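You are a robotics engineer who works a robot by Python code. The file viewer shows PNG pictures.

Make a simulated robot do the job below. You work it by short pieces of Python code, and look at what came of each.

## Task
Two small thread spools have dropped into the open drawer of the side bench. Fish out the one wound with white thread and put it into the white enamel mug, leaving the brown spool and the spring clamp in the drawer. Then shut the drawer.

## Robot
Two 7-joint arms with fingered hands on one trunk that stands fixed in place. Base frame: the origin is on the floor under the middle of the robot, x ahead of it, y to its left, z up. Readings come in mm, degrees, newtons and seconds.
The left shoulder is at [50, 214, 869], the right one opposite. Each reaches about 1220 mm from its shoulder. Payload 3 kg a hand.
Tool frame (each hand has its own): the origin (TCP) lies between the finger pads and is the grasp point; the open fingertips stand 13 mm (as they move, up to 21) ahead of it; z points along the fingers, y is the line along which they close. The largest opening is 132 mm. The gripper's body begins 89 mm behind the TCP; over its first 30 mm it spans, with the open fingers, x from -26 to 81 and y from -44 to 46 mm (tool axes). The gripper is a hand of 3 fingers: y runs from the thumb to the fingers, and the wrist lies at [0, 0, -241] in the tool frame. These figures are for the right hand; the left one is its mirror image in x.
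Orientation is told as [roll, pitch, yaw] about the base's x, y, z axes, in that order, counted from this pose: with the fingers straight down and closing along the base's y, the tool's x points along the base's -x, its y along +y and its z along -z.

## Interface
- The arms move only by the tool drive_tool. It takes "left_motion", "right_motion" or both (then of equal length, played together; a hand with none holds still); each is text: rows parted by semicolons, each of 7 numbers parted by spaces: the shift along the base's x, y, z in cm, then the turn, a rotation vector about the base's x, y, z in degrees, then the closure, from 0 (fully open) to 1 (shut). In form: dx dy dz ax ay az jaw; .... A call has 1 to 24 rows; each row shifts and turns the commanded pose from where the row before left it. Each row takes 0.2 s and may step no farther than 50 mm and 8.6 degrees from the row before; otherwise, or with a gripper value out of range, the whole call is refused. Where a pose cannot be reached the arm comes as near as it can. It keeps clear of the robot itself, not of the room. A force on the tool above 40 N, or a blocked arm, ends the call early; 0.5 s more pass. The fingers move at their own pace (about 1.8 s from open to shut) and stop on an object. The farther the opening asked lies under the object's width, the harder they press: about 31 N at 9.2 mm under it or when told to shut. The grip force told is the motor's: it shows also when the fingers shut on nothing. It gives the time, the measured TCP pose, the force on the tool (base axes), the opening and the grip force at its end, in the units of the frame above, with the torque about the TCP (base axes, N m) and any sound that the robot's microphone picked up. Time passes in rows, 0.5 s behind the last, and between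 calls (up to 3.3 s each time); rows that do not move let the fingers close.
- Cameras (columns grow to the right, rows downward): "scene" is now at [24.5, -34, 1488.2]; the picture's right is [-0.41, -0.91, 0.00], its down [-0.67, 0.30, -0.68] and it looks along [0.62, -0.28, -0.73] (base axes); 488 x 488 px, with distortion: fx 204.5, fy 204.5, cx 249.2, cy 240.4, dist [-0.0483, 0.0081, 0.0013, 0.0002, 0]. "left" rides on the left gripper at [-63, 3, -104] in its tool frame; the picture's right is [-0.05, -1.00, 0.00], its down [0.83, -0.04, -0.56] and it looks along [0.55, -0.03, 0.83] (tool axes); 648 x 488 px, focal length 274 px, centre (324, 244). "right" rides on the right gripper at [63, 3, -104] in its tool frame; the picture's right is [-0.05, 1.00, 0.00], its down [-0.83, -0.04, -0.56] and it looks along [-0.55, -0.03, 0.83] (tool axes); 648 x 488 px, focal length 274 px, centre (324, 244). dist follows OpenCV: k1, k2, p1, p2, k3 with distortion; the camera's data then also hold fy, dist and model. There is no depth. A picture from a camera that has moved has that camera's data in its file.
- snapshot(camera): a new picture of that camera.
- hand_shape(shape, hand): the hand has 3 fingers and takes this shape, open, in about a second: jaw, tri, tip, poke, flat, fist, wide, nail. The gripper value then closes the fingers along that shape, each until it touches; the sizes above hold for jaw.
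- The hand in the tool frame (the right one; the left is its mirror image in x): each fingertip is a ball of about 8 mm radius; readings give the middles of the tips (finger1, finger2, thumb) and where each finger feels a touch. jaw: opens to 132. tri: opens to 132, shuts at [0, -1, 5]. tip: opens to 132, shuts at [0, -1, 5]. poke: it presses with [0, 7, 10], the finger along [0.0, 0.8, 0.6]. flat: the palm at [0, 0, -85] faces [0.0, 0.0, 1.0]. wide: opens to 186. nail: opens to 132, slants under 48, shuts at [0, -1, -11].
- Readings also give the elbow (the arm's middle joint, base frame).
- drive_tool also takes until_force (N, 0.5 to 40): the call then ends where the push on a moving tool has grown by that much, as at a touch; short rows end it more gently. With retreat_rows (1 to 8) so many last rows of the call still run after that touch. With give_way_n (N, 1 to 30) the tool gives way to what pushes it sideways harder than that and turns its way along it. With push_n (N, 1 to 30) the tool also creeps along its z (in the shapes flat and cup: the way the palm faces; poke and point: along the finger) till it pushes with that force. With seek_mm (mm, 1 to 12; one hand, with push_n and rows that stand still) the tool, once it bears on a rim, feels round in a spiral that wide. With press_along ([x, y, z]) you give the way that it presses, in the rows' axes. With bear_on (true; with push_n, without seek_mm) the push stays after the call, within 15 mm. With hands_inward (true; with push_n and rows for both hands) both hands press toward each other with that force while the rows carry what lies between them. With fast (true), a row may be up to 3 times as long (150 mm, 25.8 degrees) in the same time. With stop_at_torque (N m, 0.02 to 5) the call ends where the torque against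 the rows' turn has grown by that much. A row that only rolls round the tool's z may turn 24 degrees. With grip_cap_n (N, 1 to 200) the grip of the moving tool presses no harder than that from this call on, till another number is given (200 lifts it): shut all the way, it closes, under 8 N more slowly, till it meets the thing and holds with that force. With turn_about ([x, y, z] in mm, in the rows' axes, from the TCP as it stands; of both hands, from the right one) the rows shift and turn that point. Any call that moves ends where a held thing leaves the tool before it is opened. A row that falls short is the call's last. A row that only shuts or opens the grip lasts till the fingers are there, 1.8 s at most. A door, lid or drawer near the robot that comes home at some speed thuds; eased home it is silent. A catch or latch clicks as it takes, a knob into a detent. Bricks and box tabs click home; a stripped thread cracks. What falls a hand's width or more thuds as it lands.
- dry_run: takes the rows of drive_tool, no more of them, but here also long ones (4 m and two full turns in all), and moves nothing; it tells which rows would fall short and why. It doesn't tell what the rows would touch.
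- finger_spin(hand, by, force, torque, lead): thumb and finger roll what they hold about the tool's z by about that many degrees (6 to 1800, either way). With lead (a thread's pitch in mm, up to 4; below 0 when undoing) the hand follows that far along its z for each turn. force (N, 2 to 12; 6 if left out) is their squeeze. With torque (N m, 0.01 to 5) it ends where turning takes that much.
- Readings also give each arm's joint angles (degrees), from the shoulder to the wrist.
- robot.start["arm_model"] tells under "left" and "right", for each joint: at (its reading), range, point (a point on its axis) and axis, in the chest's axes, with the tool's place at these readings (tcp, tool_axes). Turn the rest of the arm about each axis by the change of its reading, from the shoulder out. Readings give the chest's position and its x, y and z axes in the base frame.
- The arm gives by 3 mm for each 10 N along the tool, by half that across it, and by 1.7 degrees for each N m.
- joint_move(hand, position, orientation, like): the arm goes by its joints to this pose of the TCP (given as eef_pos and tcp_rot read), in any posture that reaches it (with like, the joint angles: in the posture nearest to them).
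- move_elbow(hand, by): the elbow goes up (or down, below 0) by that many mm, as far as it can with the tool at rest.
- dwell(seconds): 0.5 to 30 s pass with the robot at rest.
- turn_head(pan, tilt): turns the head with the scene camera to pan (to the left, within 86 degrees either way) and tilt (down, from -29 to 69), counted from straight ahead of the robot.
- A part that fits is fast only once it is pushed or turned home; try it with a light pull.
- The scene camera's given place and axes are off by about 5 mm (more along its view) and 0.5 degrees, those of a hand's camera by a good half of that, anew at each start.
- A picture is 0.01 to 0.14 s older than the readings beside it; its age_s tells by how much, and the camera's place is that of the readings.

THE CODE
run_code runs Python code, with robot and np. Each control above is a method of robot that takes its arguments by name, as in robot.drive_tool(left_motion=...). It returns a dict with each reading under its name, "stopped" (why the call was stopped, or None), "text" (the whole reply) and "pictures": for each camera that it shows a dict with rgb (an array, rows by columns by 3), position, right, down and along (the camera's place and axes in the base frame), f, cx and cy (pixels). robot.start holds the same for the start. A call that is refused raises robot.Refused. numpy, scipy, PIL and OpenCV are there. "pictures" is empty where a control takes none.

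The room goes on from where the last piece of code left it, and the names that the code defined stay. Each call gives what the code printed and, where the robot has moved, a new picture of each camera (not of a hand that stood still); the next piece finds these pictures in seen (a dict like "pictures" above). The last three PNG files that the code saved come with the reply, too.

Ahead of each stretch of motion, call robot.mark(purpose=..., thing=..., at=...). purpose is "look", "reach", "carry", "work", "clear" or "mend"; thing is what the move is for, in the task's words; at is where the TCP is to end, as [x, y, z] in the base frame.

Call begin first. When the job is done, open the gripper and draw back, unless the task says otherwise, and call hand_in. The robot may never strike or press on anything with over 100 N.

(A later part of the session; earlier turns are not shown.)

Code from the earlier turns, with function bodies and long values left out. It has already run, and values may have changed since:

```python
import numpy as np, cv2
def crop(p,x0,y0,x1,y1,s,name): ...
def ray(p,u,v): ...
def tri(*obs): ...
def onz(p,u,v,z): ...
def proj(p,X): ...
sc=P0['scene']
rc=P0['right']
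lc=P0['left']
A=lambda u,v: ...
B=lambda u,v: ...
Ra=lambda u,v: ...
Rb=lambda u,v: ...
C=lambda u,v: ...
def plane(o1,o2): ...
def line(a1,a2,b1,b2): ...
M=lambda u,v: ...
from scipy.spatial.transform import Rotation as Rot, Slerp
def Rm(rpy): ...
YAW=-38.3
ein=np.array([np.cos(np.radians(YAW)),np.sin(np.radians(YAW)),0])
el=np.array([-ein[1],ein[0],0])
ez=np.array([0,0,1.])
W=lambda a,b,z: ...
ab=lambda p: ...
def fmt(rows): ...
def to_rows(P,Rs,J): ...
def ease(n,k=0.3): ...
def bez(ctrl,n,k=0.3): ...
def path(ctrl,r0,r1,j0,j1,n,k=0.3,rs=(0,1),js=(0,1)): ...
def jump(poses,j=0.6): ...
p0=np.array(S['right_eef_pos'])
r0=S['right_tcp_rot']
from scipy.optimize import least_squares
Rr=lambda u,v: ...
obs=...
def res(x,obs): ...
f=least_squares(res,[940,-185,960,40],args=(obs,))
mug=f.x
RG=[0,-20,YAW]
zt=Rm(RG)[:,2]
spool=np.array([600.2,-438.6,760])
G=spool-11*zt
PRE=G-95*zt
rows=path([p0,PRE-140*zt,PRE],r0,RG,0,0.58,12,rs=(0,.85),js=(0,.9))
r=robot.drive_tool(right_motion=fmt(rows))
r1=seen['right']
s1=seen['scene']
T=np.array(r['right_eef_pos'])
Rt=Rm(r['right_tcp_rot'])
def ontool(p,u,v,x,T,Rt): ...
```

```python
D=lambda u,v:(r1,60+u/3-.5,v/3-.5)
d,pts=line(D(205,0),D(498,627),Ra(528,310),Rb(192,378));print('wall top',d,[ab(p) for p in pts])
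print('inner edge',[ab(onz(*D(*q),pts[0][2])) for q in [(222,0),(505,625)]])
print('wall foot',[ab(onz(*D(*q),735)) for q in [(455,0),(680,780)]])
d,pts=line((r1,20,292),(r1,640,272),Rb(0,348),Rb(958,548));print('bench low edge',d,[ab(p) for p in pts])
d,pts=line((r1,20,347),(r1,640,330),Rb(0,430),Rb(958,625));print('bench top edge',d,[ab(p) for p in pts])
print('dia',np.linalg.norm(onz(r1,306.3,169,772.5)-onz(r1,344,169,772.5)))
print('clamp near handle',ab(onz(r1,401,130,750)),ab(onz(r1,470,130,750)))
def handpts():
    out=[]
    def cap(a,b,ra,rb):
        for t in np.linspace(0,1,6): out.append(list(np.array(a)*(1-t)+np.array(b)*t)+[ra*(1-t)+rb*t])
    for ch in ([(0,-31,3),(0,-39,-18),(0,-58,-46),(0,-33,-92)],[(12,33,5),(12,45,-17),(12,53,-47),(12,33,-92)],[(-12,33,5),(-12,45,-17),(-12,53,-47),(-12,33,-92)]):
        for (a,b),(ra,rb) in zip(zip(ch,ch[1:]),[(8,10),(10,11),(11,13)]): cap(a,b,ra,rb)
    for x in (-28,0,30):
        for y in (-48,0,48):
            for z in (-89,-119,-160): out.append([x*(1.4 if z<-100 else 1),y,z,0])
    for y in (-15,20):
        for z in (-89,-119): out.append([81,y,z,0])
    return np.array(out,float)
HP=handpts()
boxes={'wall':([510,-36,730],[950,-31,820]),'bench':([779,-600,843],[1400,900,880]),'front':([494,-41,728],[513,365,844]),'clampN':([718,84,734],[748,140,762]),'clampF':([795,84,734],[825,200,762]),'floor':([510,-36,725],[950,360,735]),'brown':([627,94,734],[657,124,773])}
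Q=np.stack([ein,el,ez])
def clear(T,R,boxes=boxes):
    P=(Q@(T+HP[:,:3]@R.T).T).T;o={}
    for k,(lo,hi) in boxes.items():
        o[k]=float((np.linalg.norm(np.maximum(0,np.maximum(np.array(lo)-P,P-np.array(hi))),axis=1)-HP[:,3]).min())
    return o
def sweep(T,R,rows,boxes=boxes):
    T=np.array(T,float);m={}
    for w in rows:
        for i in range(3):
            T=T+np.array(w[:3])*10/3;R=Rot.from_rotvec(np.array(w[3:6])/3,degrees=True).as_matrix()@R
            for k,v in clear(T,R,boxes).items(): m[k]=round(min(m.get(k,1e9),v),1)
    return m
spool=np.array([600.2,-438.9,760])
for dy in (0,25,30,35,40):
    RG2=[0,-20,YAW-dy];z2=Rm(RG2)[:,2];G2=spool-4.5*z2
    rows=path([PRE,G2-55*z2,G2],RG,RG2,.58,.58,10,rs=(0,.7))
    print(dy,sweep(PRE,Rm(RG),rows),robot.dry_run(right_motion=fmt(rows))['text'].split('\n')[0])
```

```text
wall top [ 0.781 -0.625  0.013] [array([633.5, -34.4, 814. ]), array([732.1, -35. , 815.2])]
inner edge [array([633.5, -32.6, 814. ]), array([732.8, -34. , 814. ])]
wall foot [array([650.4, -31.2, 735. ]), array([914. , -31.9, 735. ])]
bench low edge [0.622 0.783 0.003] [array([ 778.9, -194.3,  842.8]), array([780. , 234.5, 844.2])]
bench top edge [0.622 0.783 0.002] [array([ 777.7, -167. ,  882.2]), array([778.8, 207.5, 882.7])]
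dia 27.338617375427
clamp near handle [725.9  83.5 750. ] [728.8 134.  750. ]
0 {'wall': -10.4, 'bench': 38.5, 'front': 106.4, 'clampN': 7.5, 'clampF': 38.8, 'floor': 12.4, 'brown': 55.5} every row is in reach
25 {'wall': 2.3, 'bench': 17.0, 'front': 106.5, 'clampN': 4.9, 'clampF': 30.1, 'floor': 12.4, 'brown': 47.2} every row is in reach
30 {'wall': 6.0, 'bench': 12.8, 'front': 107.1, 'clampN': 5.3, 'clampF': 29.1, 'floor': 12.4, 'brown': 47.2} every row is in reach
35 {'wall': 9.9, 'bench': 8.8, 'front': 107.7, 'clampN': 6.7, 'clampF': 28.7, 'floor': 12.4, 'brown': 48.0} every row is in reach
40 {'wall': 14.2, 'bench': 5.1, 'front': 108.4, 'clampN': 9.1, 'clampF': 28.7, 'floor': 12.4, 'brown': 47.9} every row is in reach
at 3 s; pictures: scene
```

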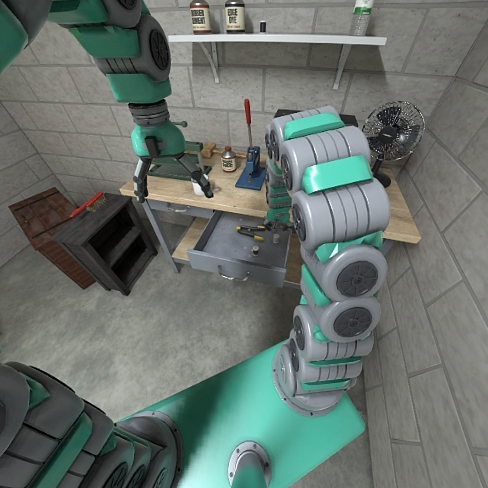

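```python
RG2=[0,-20,YAW-35];z2=Rm(RG2)[:,2];G2=spool-4.5*z2
rows=path([PRE,G2-55*z2,G2],RG,RG2,.58,.58,10,rs=(0,.7))
robot.mark(purpose='reach',thing='white thread spool',at=[float(x) for x in G2.round(0)])
r=robot.drive_tool(right_motion=fmt(rows))
def show(r,h='right'):
    print('stopped',r['stopped'],'t',r['time_s'])
    for k in r:
        if k.startswith(h) : print(k,r[k])
    for l in r['text'].split('\n'):
        if any(w in l.lower() for w in ('sound','heard','touch','microphone','short')): print('>>',l)
show(r);print(G2)
```

```text
stopped None t 5.5
right_eef_pos [599.4, -436.8, 763.5]
right_tcp_rot [-0.4, -19.9, -73.3]
right_ft_force [1.1, 0.3, -0.5]
right_torque [0.01, -0.01, 0.02]
right_gripper_width 54.4
right_finger_force 0.0
right_shape jaw
right_fingertips [[11.5, 34.1, 4.8], [-11.9, 34.7, 4.8], [0.7, -36.1, 3.6]]
right_joint angles [28.1, 13.1, -21.4, 25.4, 26.7, 9.4, -36.5]
right_elbow [455.1, -235.6, 1225.8]
right joints allow a turn about the tool's z of [220.0, -180.0]
[ 599.75772611 -437.42582436  764.22861679]
at 6 s; pictures: scene, right
```

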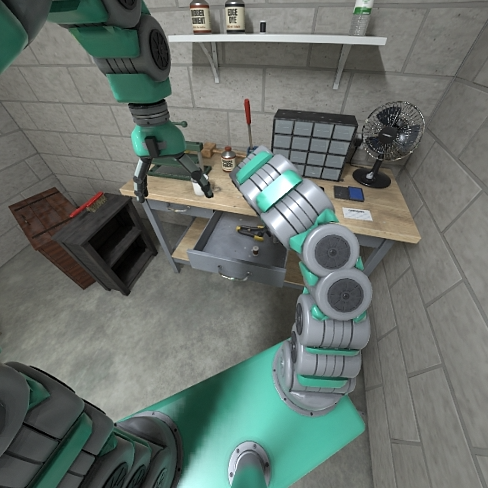

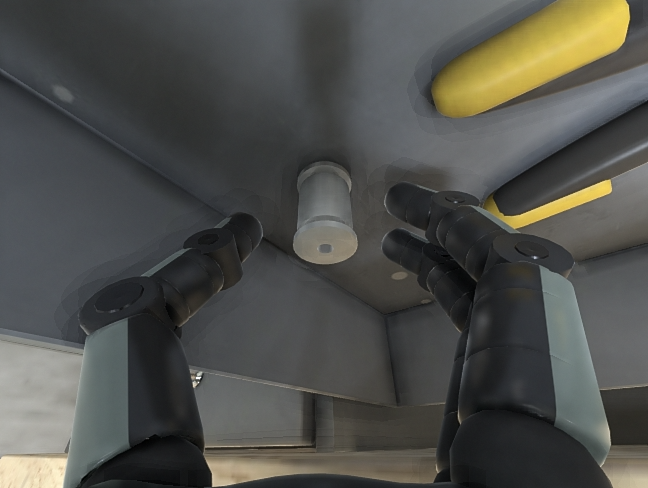

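```python
r2=seen['right']
X,e=tri((r2,325,248),(r1,325.5,172),Rb(478,180));print(X,e)
T=np.array(r['right_eef_pos']);Rt=Rm(r['right_tcp_rot'])
print('spool axis at grip height, tool frame',Rt.T@(np.r_[X[:2],760]-T), onz(r2,325,248,772.5))
for t in r['right_fingertips']: print((T+Rt@np.array(t)).round(1),proj(r2,T+Rt@np.array(t)))
print(proj(r2,np.r_[X[:2],735]))
```

```text
[ 599.4 -438.8  772.6] [0.9, 0.1, 0.8]
spool axis at grip height, tool frame [-0.60992981 -0.54717954  3.94697101] [ 598.5 -438.4  772.5]
[ 629.4 -418.3  754.8] [405.38753694 197.23053317]
[ 636.3 -439.2  762.8] [401.18622546 242.45240915]
[ 564.9 -447.6  760.1] [248.25137512 227.93057778]
[325.43986238 188.65722451]
at 6 s; pictures: none, as the robot has not moved
```

```python
r=robot.drive_tool(right_motion='0 0 0 0 0 0 1',grip_cap_n=10)
show(r)
```

```text
stopped None t 7.4
right_eef_pos [599.3, -436.8, 763.5]
right_tcp_rot [-0.4, -19.9, -73.3]
right_ft_force [-0.2, -0.1, 0.8]
right_mean force [-0.01, -0.13, -0.05]
right_torque [0.04, 0.01, -0.01]
right_gripper_width 14.2
right_finger_force 0.1
right_shape jaw
right_fingertips [[12.3, 12.8, 4.8], [-12.1, 18.2, 6.1], [0.6, -17.9, 4.3]]
right_joint angles [28.1, 13.1, -21.4, 25.4, 26.7, 9.4, -36.6]
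right_elbow [455.1, -235.6, 1225.8]
right joints allow a turn about the tool's z of [220.0, -180.0]
at 7 s; pictures: scene, right
```

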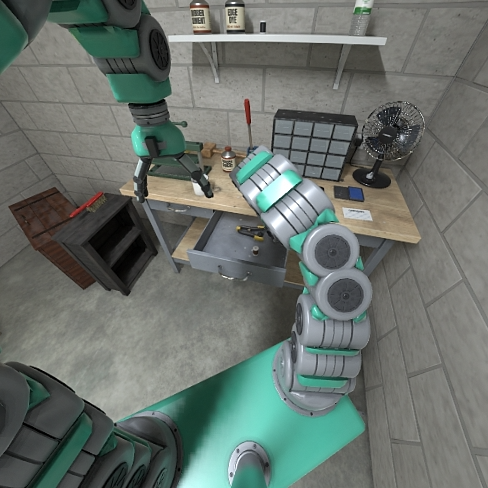

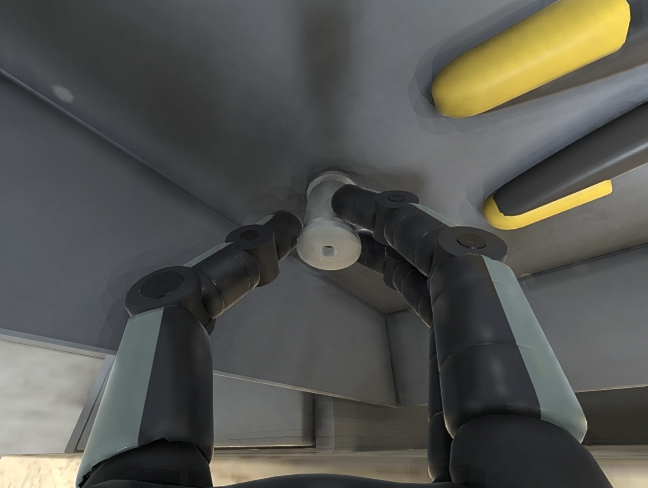

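```python
print(r['text'])
r=robot.dwell(seconds=0.5)
print(r['text'])
p=robot.snapshot(camera='right')['pictures']['right']
crop(p,250,140,410,300,6,'a.png')
```

```text
time_s: 7.4
left_eef_pos: [433.5, -37.9, 1233.2]
left_tcp_rot: [-0.1, 0.0, -22.3]
left_ft_force: [-0.2, -0.4, 0.3]
left_mean force: [0.23, 0.08, -0.21]
left_torque: [0.01, 0.02, 0.01]
left_gripper_width: 131.9
left_finger_force: 0.0
left_shape: jaw
left_fingertips: [[-12.5, 73.4, 4.4], [12.3, 74.3, 4.6], [-0.6, -75.5, 4.3]]
left_joint angles: [-39.7, 4.2, 3.2, 13.3, -6.8, 37.9, 103.1]
left_elbow: [234.8, 109.4, 1497.8]
right_eef_pos: [599.3, -436.8, 763.5]
right_tcp_rot: [-0.4, -19.9, -73.3]
right_ft_force: [-0.2, -0.1, 0.8]
right_mean force: [-0.01, -0.13, -0.05]
right_torque: [0.04, 0.01, -0.01]
right_gripper_width: 14.2
right_finger_force: 0.1
right_shape: jaw
right_fingertips: [[12.3, 12.8, 4.8], [-12.1, 18.2, 6.1], [0.6, -17.9, 4.3]]
right_joint angles: [28.1, 13.1, -21.4, 25.4, 26.7, 9.4, -36.6]
right_elbow: [455.1, -235.6, 1225.8]
right joints allow a turn about the tool's z of: [220.0, -180.0]
chest position: [0.1, 0.8, 953.4]
chest axes: [[1.0, 0.0, 0.0], [0.0, 1.0, 0.0], [0.0, 0.0, 1.0]]
head pan, tilt: [-24.5, 47.3]
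time_s: 7.9
left_eef_pos: [433.5, -37.9, 1233.2]
left_tcp_rot: [-0.1, 0.0, -22.3]
left_ft_force: [0.9, 0.3, 0.2]
left_mean force: [0.12, -0.37, -0.21]
left_torque: [0.05, 0.0, -0.04]
left_gripper_width: 131.9
left_finger_force: 0.1
left_shape: jaw
left_fingertips: [[-12.5, 73.4, 4.4], [12.3, 74.3, 4.6], [-0.6, -75.5, 4.3]]
left_joint angles: [-39.7, 4.2, 3.2, 13.3, -6.8, 37.9, 103.1]
left_elbow: [234.8, 109.4, 1497.8]
right_eef_pos: [599.3, -436.8, 763.4]
right_tcp_rot: [-0.4, -19.9, -73.3]
right_ft_force: [0.7, 0.9, -0.3]
right_mean force: [0.23, -0.11, 0.27]
right_torque: [0.01, -0.03, 0.01]
right_gripper_width: 12.5
right_finger_force: 4.7
right_shape: jaw
right_fingertips: [[11.6, 5.4, 4.7], [-12.9, 18.2, 4.1], [0.3, -15.9, 4.3]]
right_touch: [-, [-9.9, 14.6, -1.0], [-1.8, -11.5, -4.3]]
right_joint angles: [28.1, 13.1, -21.4, 25.4, 26.7, 9.4, -36.6]
right_elbow: [455.1, -235.6, 1225.8]
chest position: [0.1, 0.8, 953.4]
chest axes: [[1.0, 0.0, 0.0], [0.0, 1.0, 0.0], [0.0, 0.0, 1.0]]
head pan, tilt: [-24.5, 47.3]
at 8 s; pictures: scene, a.png
```

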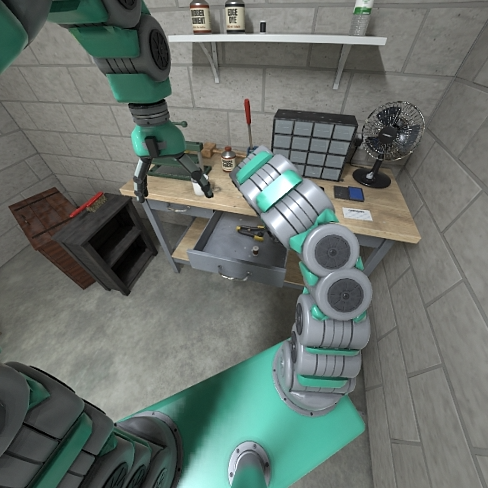

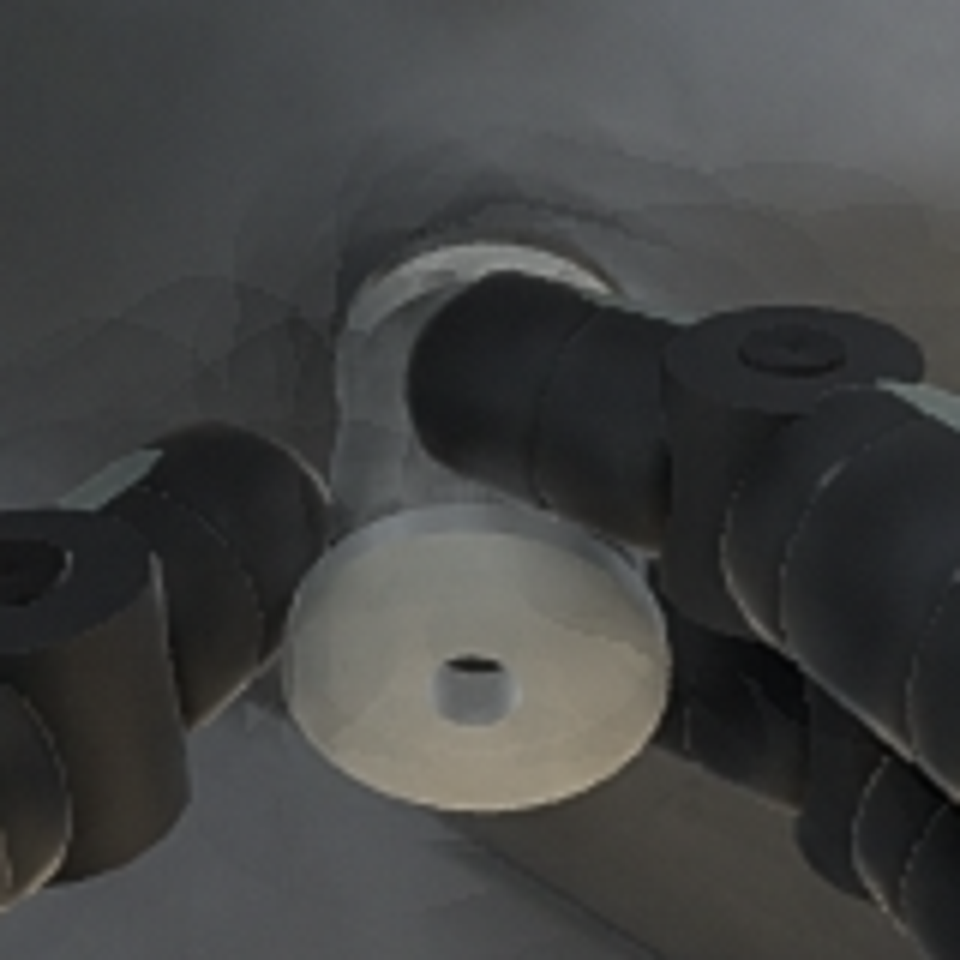

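```python
q=robot.snapshot(camera='right');show(q)
p=q['pictures']['right']
crop(p,250,140,410,300,6,'a.png')
```

```text
Traceback (most recent call last):
  File "code14", line 2, in <module>
    q=robot.snapshot(camera='right');show(q)
                                     ~~~~^^^
  File "code10", line 7, in show
    print('stopped',r['stopped'],'t',r['time_s'])
                                     ~^^^^^^^^^^
KeyError: 'time_s'
at 8 s; pictures: none, as the robot has not moved
```

```python
print(q['text'])
p=q['pictures']['right']
crop(p,250,140,410,300,6,'a.png')
```

```text
taken
at 8 s; pictures: a.png
```

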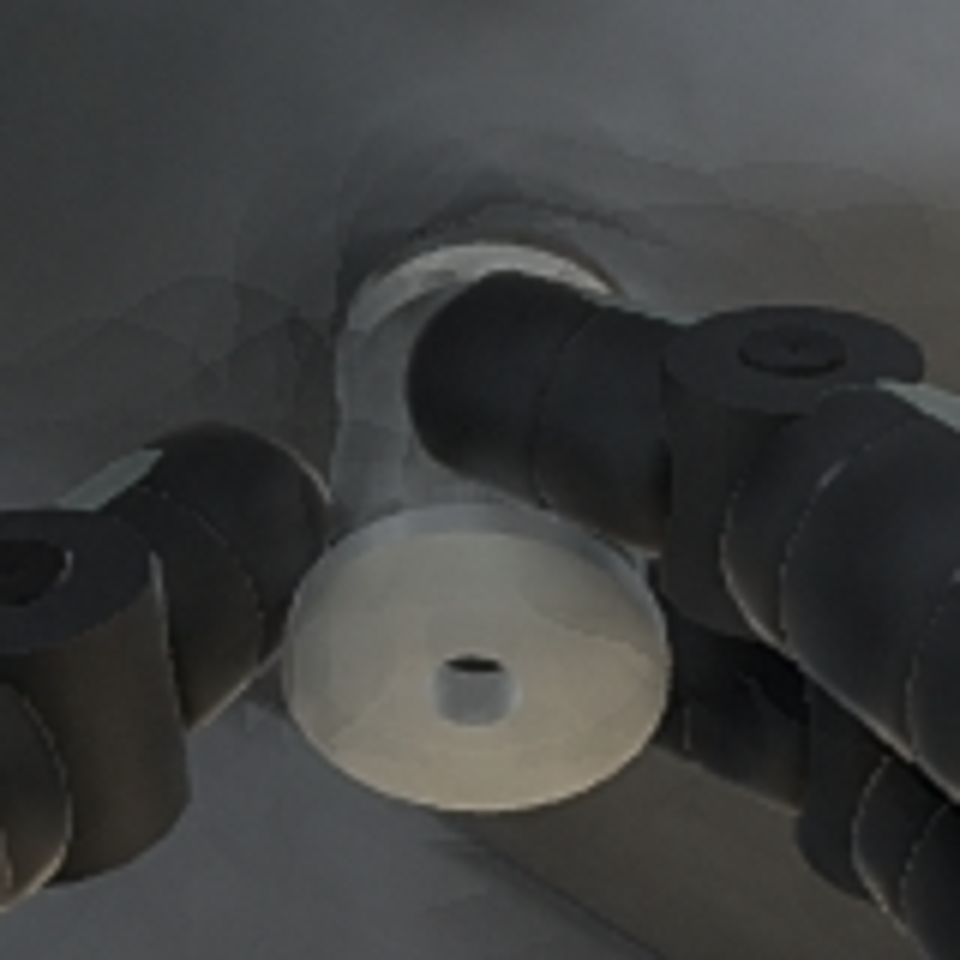

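```python
L1=G2-165*z2+15*el
RL=[0,-20,-62]
rows=path([G2,G2-90*z2,L1],RG2,RL,1,1,9,k=0.4,rs=(0.5,1))
print(ab(L1),sweep(G2,Rm(RG2),rows),robot.dry_run(right_motion=fmt(rows))['text'].split('\n')[0])
robot.mark(purpose='carry',thing='white thread spool',at=[945,-185,965])
r=robot.drive_tool(right_motion=fmt(rows));show(r)
```

```text
[695.6  75.8 919.3] {'wall': 10.2, 'bench': 8.2, 'front': 120.5, 'clampN': 7.3, 'clampF': 29.5, 'floor': 13.8, 'brown': 49.3} every row is in reach
stopped None t 10.1
right_eef_pos [594.7, -371.2, 917.8]
right_tcp_rot [0.4, -20.2, -62.5]
right_ft_force [-0.2, 0.7, 0.4]
right_torque [0.03, -0.01, -0.01]
right_gripper_width 8.2
right_finger_force 10.6
right_shape jaw
right_fingertips [[12.0, 1.3, 2.8], [-12.4, 15.1, 5.5], [-0.5, -12.7, 2.9]]
right_touch [[4.9, 7.4, -4.0], [-8.1, 11.8, 1.5], [-1.8, -6.1, -0.1]]
right_joint angles [20.4, 6.9, -18.1, 25.9, 24.8, 14.0, -47.5]
right_elbow [375.2, -184.3, 1335.4]
right joints allow a turn about the tool's z of [70.0, -170.0]
>> right_touch: [[4.9, 7.4, -4.0], [-8.1, 11.8, 1.5], [-1.8, -6.1, -0.1]]
at 10 s; pictures: scene, right
```

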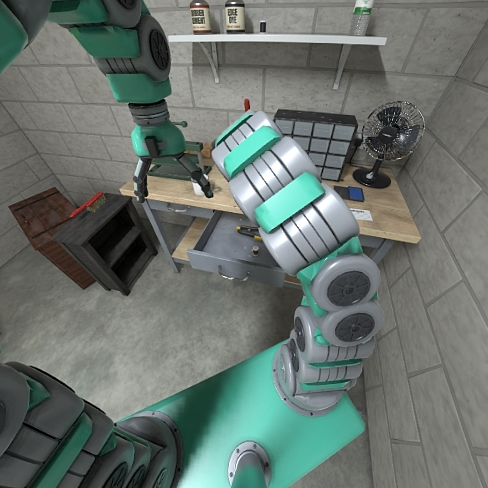

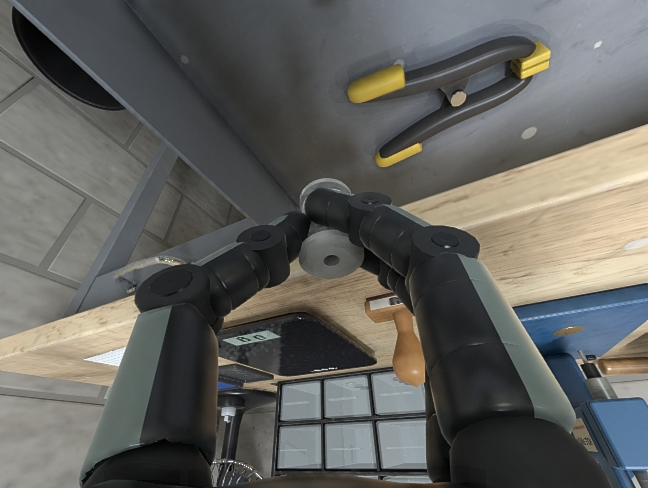

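```python
r3=seen['right']
crop(r3,250,140,410,300,6,'a.png')
q=robot.snapshot(camera='right')['pictures']['right'];crop(q,250,140,410,300,6,'b.png')
crop(r2,250,140,410,300,6,'c.png')
```

```text
at 10 s; pictures: a.png, b.png, c.png
```

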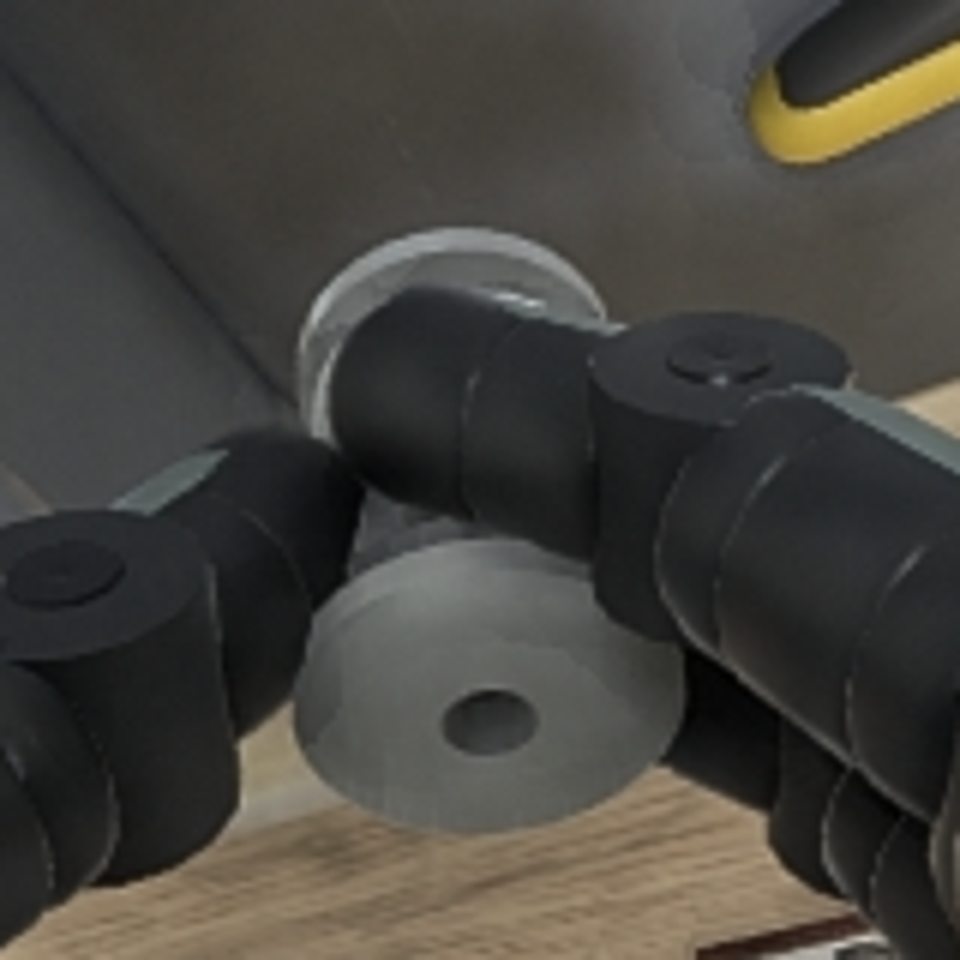

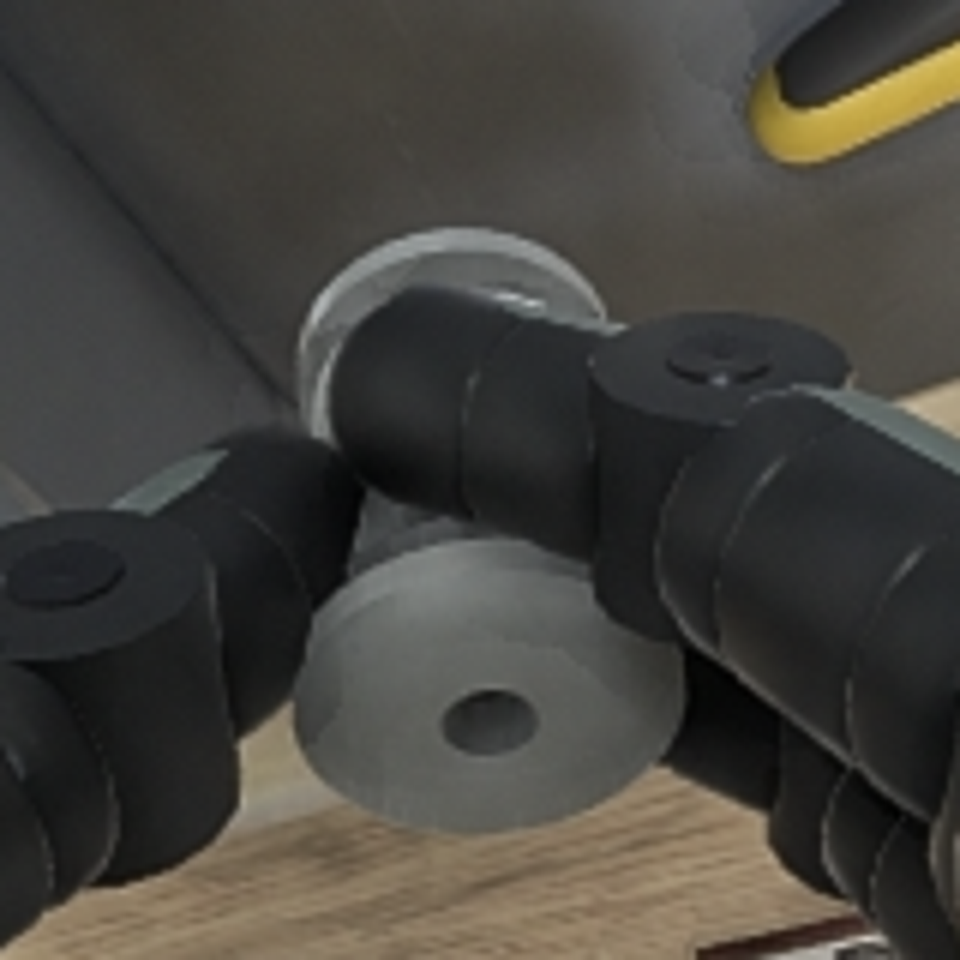

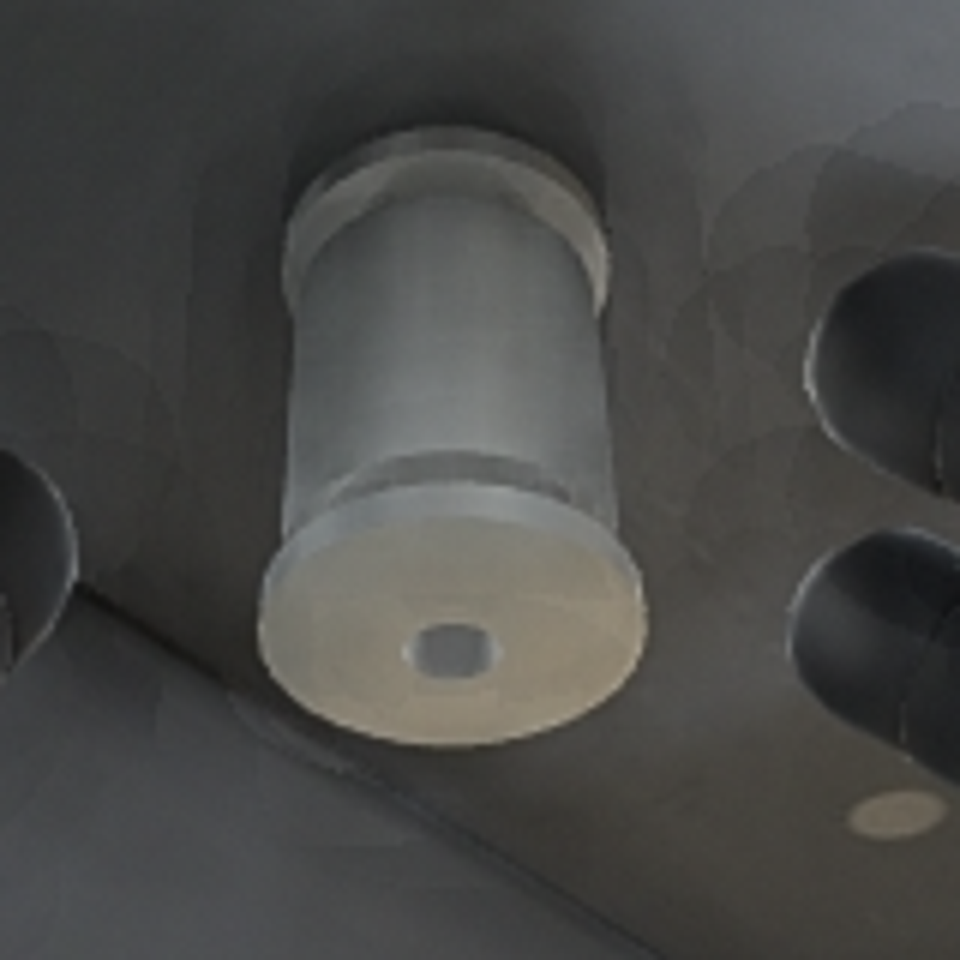

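```python
T=np.array(r['right_eef_pos']);Rt=Rm(r['right_tcp_rot'])
print('thumb',ontool(r3,260.5,235,11,T,Rt),ontool(r3,163,286,12,T,Rt),'f1',ontool(r3,369.5,199,23,T,Rt),ontool(r3,443,239,24,T,Rt))
RM=[0,-28,-8]
H=np.array([935,-186,1015.])
rowsC=path([L1,W(690,170,1010),W(760,380,1035),H],RL,RM,1,1,16,k=0.35)
print(robot.dry_run(right_motion=fmt(rowsC))['text'])
for RMx in ([0,-28,-8],[0,-25,-8],[0,-22,-8],[0,-25,5],[0,-22,10]):
  rows=path([L1,W(690,170,1010),W(760,380,1035),H],RL,RMx,1,1,16,k=0.35)+path([H,[955,-186,1000],[955,-186,945]],RMx,RMx,1,1,6)
  print(RMx,robot.dry_run(right_motion=fmt(rows))['text'].split('\n')[0])
```

```text
thumb [ 11.  -24.4 -19.3] [ 12.  -46.9 -46.8] f1 [ 23.   15.2 -18.5] [ 24.   29.9 -46.7]
every row is in reach
right fingertips at the last pose, as now bent (base frame): [[926.0, -184.0, 1006.0], [950.0, -173.0, 1015.0], [934.0, -198.0, 1011.0]]
[0, -28, -8] every row is in reach
[0, -25, -8] right hand would fall short: row 17, 18 (row 17: the arm can't take that pose from this posture; short by 5.0 mm and 0.0 degrees; another posture of the arm reaches the last pose)
[0, -22, -8] right hand would fall short: row 14, 15, 16, 17, 18 (row 14: the arm can't take that pose from this posture; short by 5.0 mm and 1.0 degrees; no clear posture reaches the last pose from here; it does with the tool turned by [8.0, -12.0, 4.0] degrees about the base axes)
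[0, -25, 5] right hand would fall short: row 18 (row 18: the arm can't take that pose from this posture; short by 15.0 mm and 0.0 degrees; another posture of the arm reaches the last pose)
[0, -22, 10] right hand would fall short: row 15, 17, 18 (row 15: the arm can't take that pose from this posture; short by 14.0 mm and 2.0 degrees; no clear posture reaches the last pose from here; it does with the tool turned by [12.0, -9.0, 4.0] degrees about the base axes)
at 10 s; pictures: scene
```

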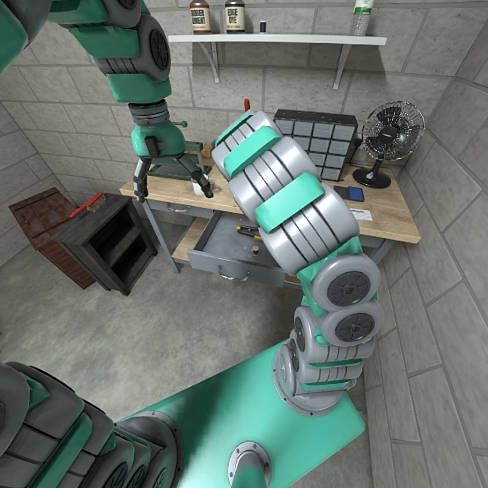

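```python
print(sweep(L1,Rm(RL),rowsC))
robot.mark(purpose='carry',thing='white thread spool',at=[952,-185,950])
r=robot.drive_tool(right_motion=fmt(rowsC));show(r)
```

```text
{'wall': 117.2, 'bench': 62.5, 'front': 153.7, 'clampN': 142.4, 'clampF': 166.2, 'floor': 168.3, 'brown': 136.8}
stopped None t 13.6
right_eef_pos [934.7, -185.4, 1014.6]
right_tcp_rot [-0.1, -27.9, -8.3]
right_ft_force [-0.4, 0.4, 0.2]
right_torque [-0.05, 0.02, -0.01]
right_gripper_width 7.5
right_finger_force 9.9
right_shape jaw
right_fingertips [[12.0, 1.3, 2.8], [-12.4, 15.1, 5.5], [0.3, -10.9, 3.3]]
right_touch [[4.5, 4.5, 1.4], [-8.7, 11.9, 2.7], [-2.0, -5.9, 1.9]]
right_joint angles [16.2, 24.7, -12.8, -3.1, -1.7, 30.0, -72.0]
right_elbow [561.5, -210.5, 1209.0]
right joints allow a turn about the tool's z of [190.0, -100.0]
>> right_touch: [[4.5, 4.5, 1.4], [-8.7, 11.9, 2.7], [-2.0, -5.9, 1.9]]
at 14 s; pictures: scene, right
```

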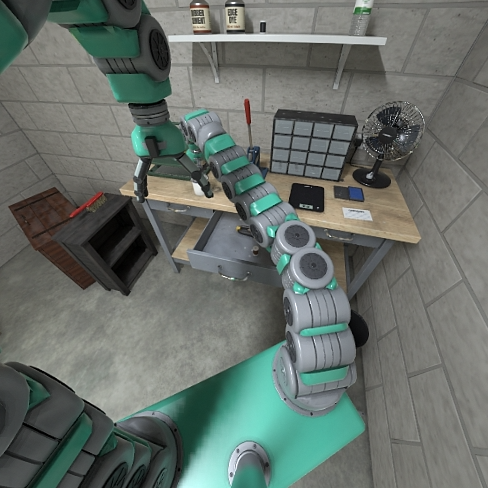

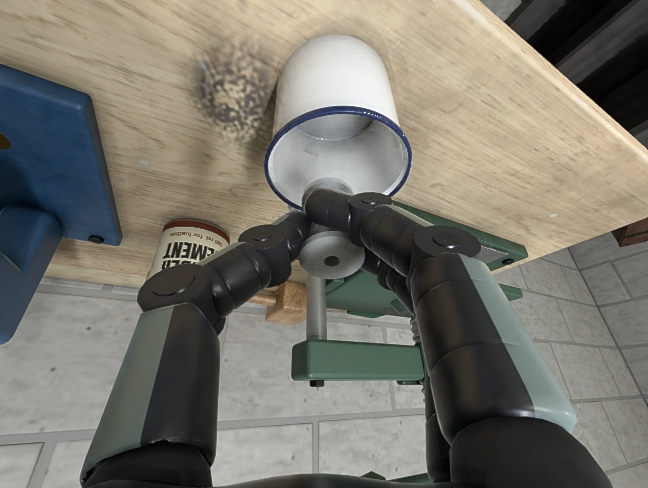

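```python
r4=seen['right']
crop(r4,250,20,430,290,4,'a.png')
im=np.asarray(r4['rgb']).astype(int)
m=(im[...,2]-im[...,0]>18)&(im[...,0]<110)
ys,xs=np.nonzero(m[95:215,255:420]);xs=xs+255;ys=ys+95
print(len(xs))
o4=[(r4,float(u),float(v)) for u,v in zip(xs,ys)][::12]
f=least_squares(res,[950,-180,966,42],args=(o4+obs[:8]*4,),loss='soft_l1');print(f.x,np.abs(f.fun).mean())
f2=least_squares(res,[950,-180,966,42],args=(o4+obs*4,),loss='soft_l1');print(f2.x,np.abs(f2.fun).mean())
for z in (960,966,970):
  g=least_squares(lambda x:res([x[0],x[1],z,x[2]],o4),[950,-180,42],loss='soft_l1');print(z,g.x, 'base front',onz(r4,335,34,884))
```

```text
1229
[ 952.45604641 -181.5239862   965.72405567   41.07798151] 0.8312771894021688
[ 953.70020656 -181.48342028  964.77941071   41.66155728] 1.0241755119780473
960 [ 958.24761511 -182.40648787   42.65368932] base front [ 919.5 -174.5  884. ]
966 [ 951.75386057 -181.72777851   40.46866325] base front [ 919.5 -174.5  884. ]
970 [ 947.42461978 -181.2753645    39.01194122] base front [ 919.5 -174.5  884. ]
at 14 s; pictures: a.png
```

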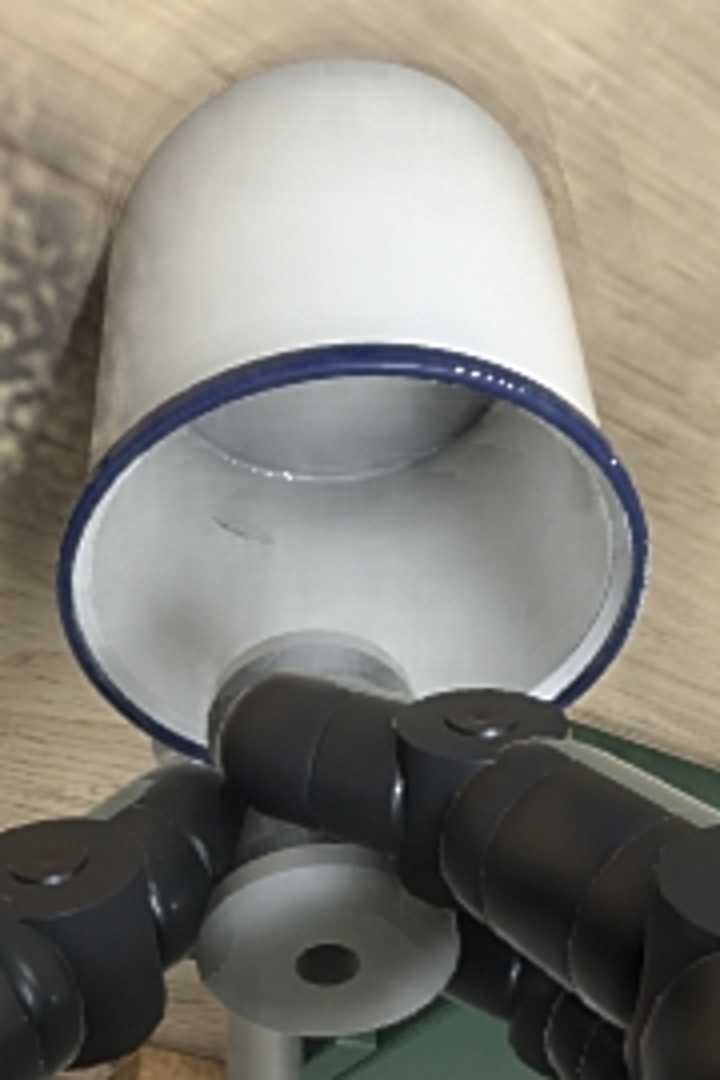

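```python
mugc=np.array([952.5,-181.6]);zr=965.7
def fing(o):
    h=o/2+8
    chs=[[(0,-h,3.5),(0,-(24.4+(h-12.7)*.74),-19),(0,-(47+(h-12.7)*.5),-46.5)]]
    for x in (12,-12): chs.append([(x,h,5),(x,15.2+(h-1.3)*.9,-18.5),(x,30+(h-1.3)*.66,-47)])
    out=[]
    for ch in chs:
        for (a,b),(ra,rb) in zip(zip(ch,ch[1:]),[(8,10),(10,11)]):
            for t in np.linspace(0,1,8): out.append(list(np.array(a)*(1-t)+np.array(b)*t)+[ra*(1-t)+rb*t])
    return np.array(out)
def mugclear(T,R,F):
    P=T+F[:,:3]@R.T;rr=np.linalg.norm(P[:,:2]-mugc,axis=1)
    d=np.hypot(rr-40.5,np.maximum(0,P[:,2]-zr))-2.5-F[:,3]
    return d.min()
F=fing(30);R=Rm(RM)
for z in (975,970,966,962,958,954,950):
    best=max((mugclear(np.array([x,y,z]),R,F),x,y) for x in np.arange(945,968,1.) for y in np.arange(-192,-172,1.))
    print(z,np.round(best,1))
```

```text
975 [   4.6  958.  -185. ]
970 [   1.9  957.  -186. ]
966 [   0.  961. -186.]
962 [  -2.2  963.  -186. ]
958 [  -4.2  965.  -186. ]
954 [  -5.9  967.  -186. ]
950 [  -7.7  966.  -187. ]
at 14 s; pictures: none, as the robot has not moved
```

```python
DN=np.array([956.5,-185.5,971.])
rows=path([H,[949,-185.5,998],DN],RM,RM,1,1,5,k=0.4)
r=robot.drive_tool(right_motion=fmt(rows));show(r)
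r5=seen['right'] if False else r['pictures']['right']
crop(r5,190,70,470,350,3,'a.png')
```

```text
stopped None t 15.1
right_eef_pos [955.4, -186.1, 969.3]
right_tcp_rot [-0.1, -27.9, -8.3]
right_ft_force [0.4, -0.2, -0.6]
right_torque [-0.01, -0.02, -0.01]
right_gripper_width 7.4
right_finger_force 10.1
right_shape jaw
right_fingertips [[12.0, 1.3, 2.8], [-12.4, 15.1, 5.5], [0.3, -10.9, 3.3]]
right_touch [[5.0, 3.8, 0.8], [-8.8, 11.5, 3.3], [-1.9, -6.1, 1.6]]
right_joint angles [10.8, 26.9, -9.7, -4.2, -5.0, 29.6, -73.7]
right_elbow [580.8, -198.3, 1167.2]
right joints allow a turn about the tool's z of [250.0, -90.0]
>> right_touch: [[5.0, 3.8, 0.8], [-8.8, 11.5, 3.3], [-1.9, -6.1, 1.6]]
Traceback (most recent call last):
  File "code22", line 5, in <module>
    r5=seen['right'] if False else r['pictures']['right']
                                   ~~~~~~~~~~~~~^^^^^^^^^
KeyError: 'right'
at 15 s; pictures: scene, right
```

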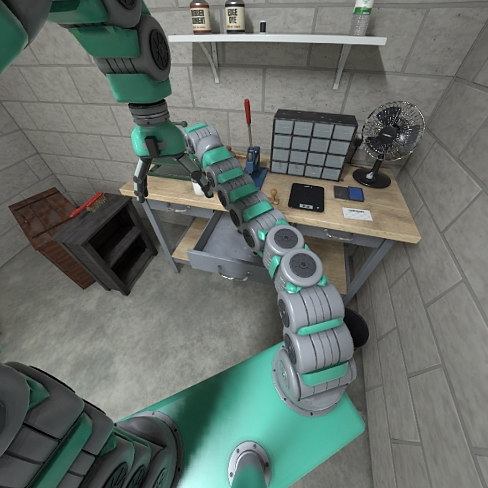

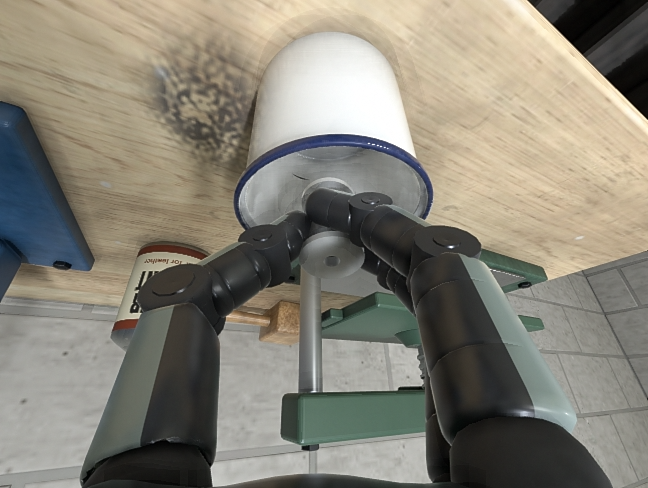

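```python
r5=seen['right']
robot.mark(purpose='clear',thing='white thread spool',at=[955,-186,970])
r=robot.drive_tool(right_motion='0 0 0 0 0 0 0.79');print(r['text'])
```

```text
time_s: 16.5
left_eef_pos: [433.5, -37.9, 1233.3]
left_tcp_rot: [-0.1, 0.0, -22.3]
left_ft_force: [0.0, 0.9, 0.6]
left_mean force: [-0.07, 0.02, -0.19]
left_torque: [0.01, -0.01, -0.01]
left_gripper_width: 131.9
left_finger_force: 0.1
left_shape: jaw
left_fingertips: [[-12.5, 73.4, 4.4], [12.3, 74.3, 4.6], [-0.6, -75.5, 4.3]]
left_joint angles: [-39.7, 4.2, 3.2, 13.3, -6.7, 37.9, 103.1]
left_elbow: [234.8, 109.4, 1497.8]
right_eef_pos: [955.4, -186.1, 969.3]
right_tcp_rot: [0.0, -28.0, -8.2]
right_ft_force: [-0.2, -0.4, -1.3]
right_mean force: [0.15, 0.11, -0.03]
right_torque: [-0.01, 0.01, 0.02]
right_gripper_width: 27.2
right_finger_force: 0.0
right_shape: jaw
right_fingertips: [[11.7, 21.2, 5.0], [-11.7, 23.5, 3.9], [0.0, -22.5, 3.9]]
right_joint angles: [11.1, 26.9, -9.9, -4.1, -4.9, 29.5, -73.6]
right_elbow: [578.8, -199.2, 1168.4]
right joints allow a turn about the tool's z of: [250.0, -90.0]
chest position: [0.1, 0.8, 953.4]
chest axes: [[1.0, 0.0, 0.0], [0.0, 1.0, 0.0], [0.0, 0.0, 1.0]]
head pan, tilt: [-24.5, 47.3]
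at 17 s; pictures: scene, right
```

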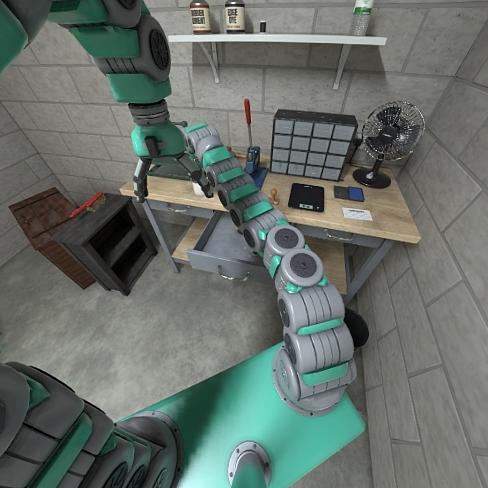

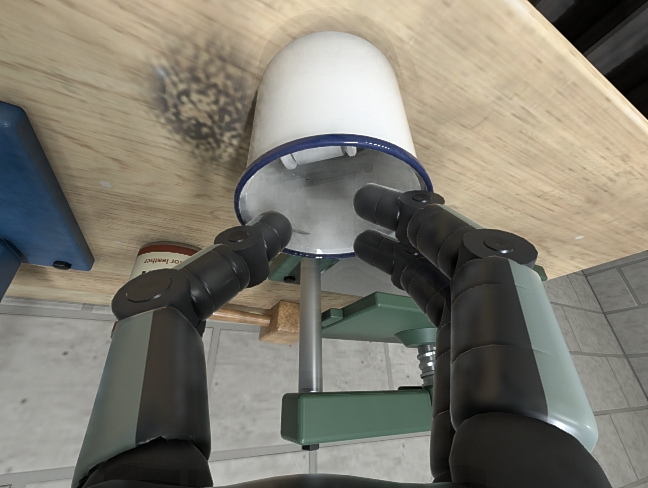

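```python
r6=seen['right']
crop(r6,230,110,440,270,4,'a.png')
def t2(*o):
    X,e=tri(*o);return ab(X),e
print('foot L',t2(C(358,573),(lc,355,17)),'foot R',t2(C(592,627),(lc,427,50)))
print('bar',line(B(590,80),B(710,120),C(385,650),C(545,682)))
d,pts=line(B(590,80),B(710,120),(lc,365,53),(lc,405,68));print(d,[ab(p) for p in pts])
print('right drawer handle foot',t2((r1,95,258),A(822,443)),t2((r1,95,258),(rc,251,197)))
d,pts=line((r1,10,221),(r1,220,213),A(706,452),A(885,480));print('right drawer bottom edge',d,[ab(p) for p in pts])
print([ab(onz(r1,*q,728)) for q in [(10,221),(220,213)]])
crop(lc,290,0,560,110,4,'b.png')
crop(sc,280,200,400,270,8,'c.png')
```

```text
foot L (array([494.1, 231.1, 788.2]), [2.6, 2.6]) foot R (array([493.1, 103.8, 785.6]), [1.4, 1.4])
bar (array([ 0.62 ,  0.784, -0.028]), [array([ 438.4, -181.8,  786.1]), array([ 479.9, -129.3,  784.2])])
[ 0.589  0.791 -0.164] [array([457.9, 125.9, 792. ]), array([455.9, 198.7, 779.9])]
right drawer handle foot (array([ 827.7, -204.8,  782.4]), [1.0, 1.0]) (array([ 818.7, -211.9,  777.7]), [11.4, 11.4])
right drawer bottom edge [ 0.439 -0.591 -0.677] [array([ 448.8,  301.3, 1090.9]), array([-168.5,  468. , 1678.8])]
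[array([ 825. , -327.2,  728. ]), array([827.2, -91.1, 728. ])]
at 17 s; pictures: a.png, b.png, c.png
```

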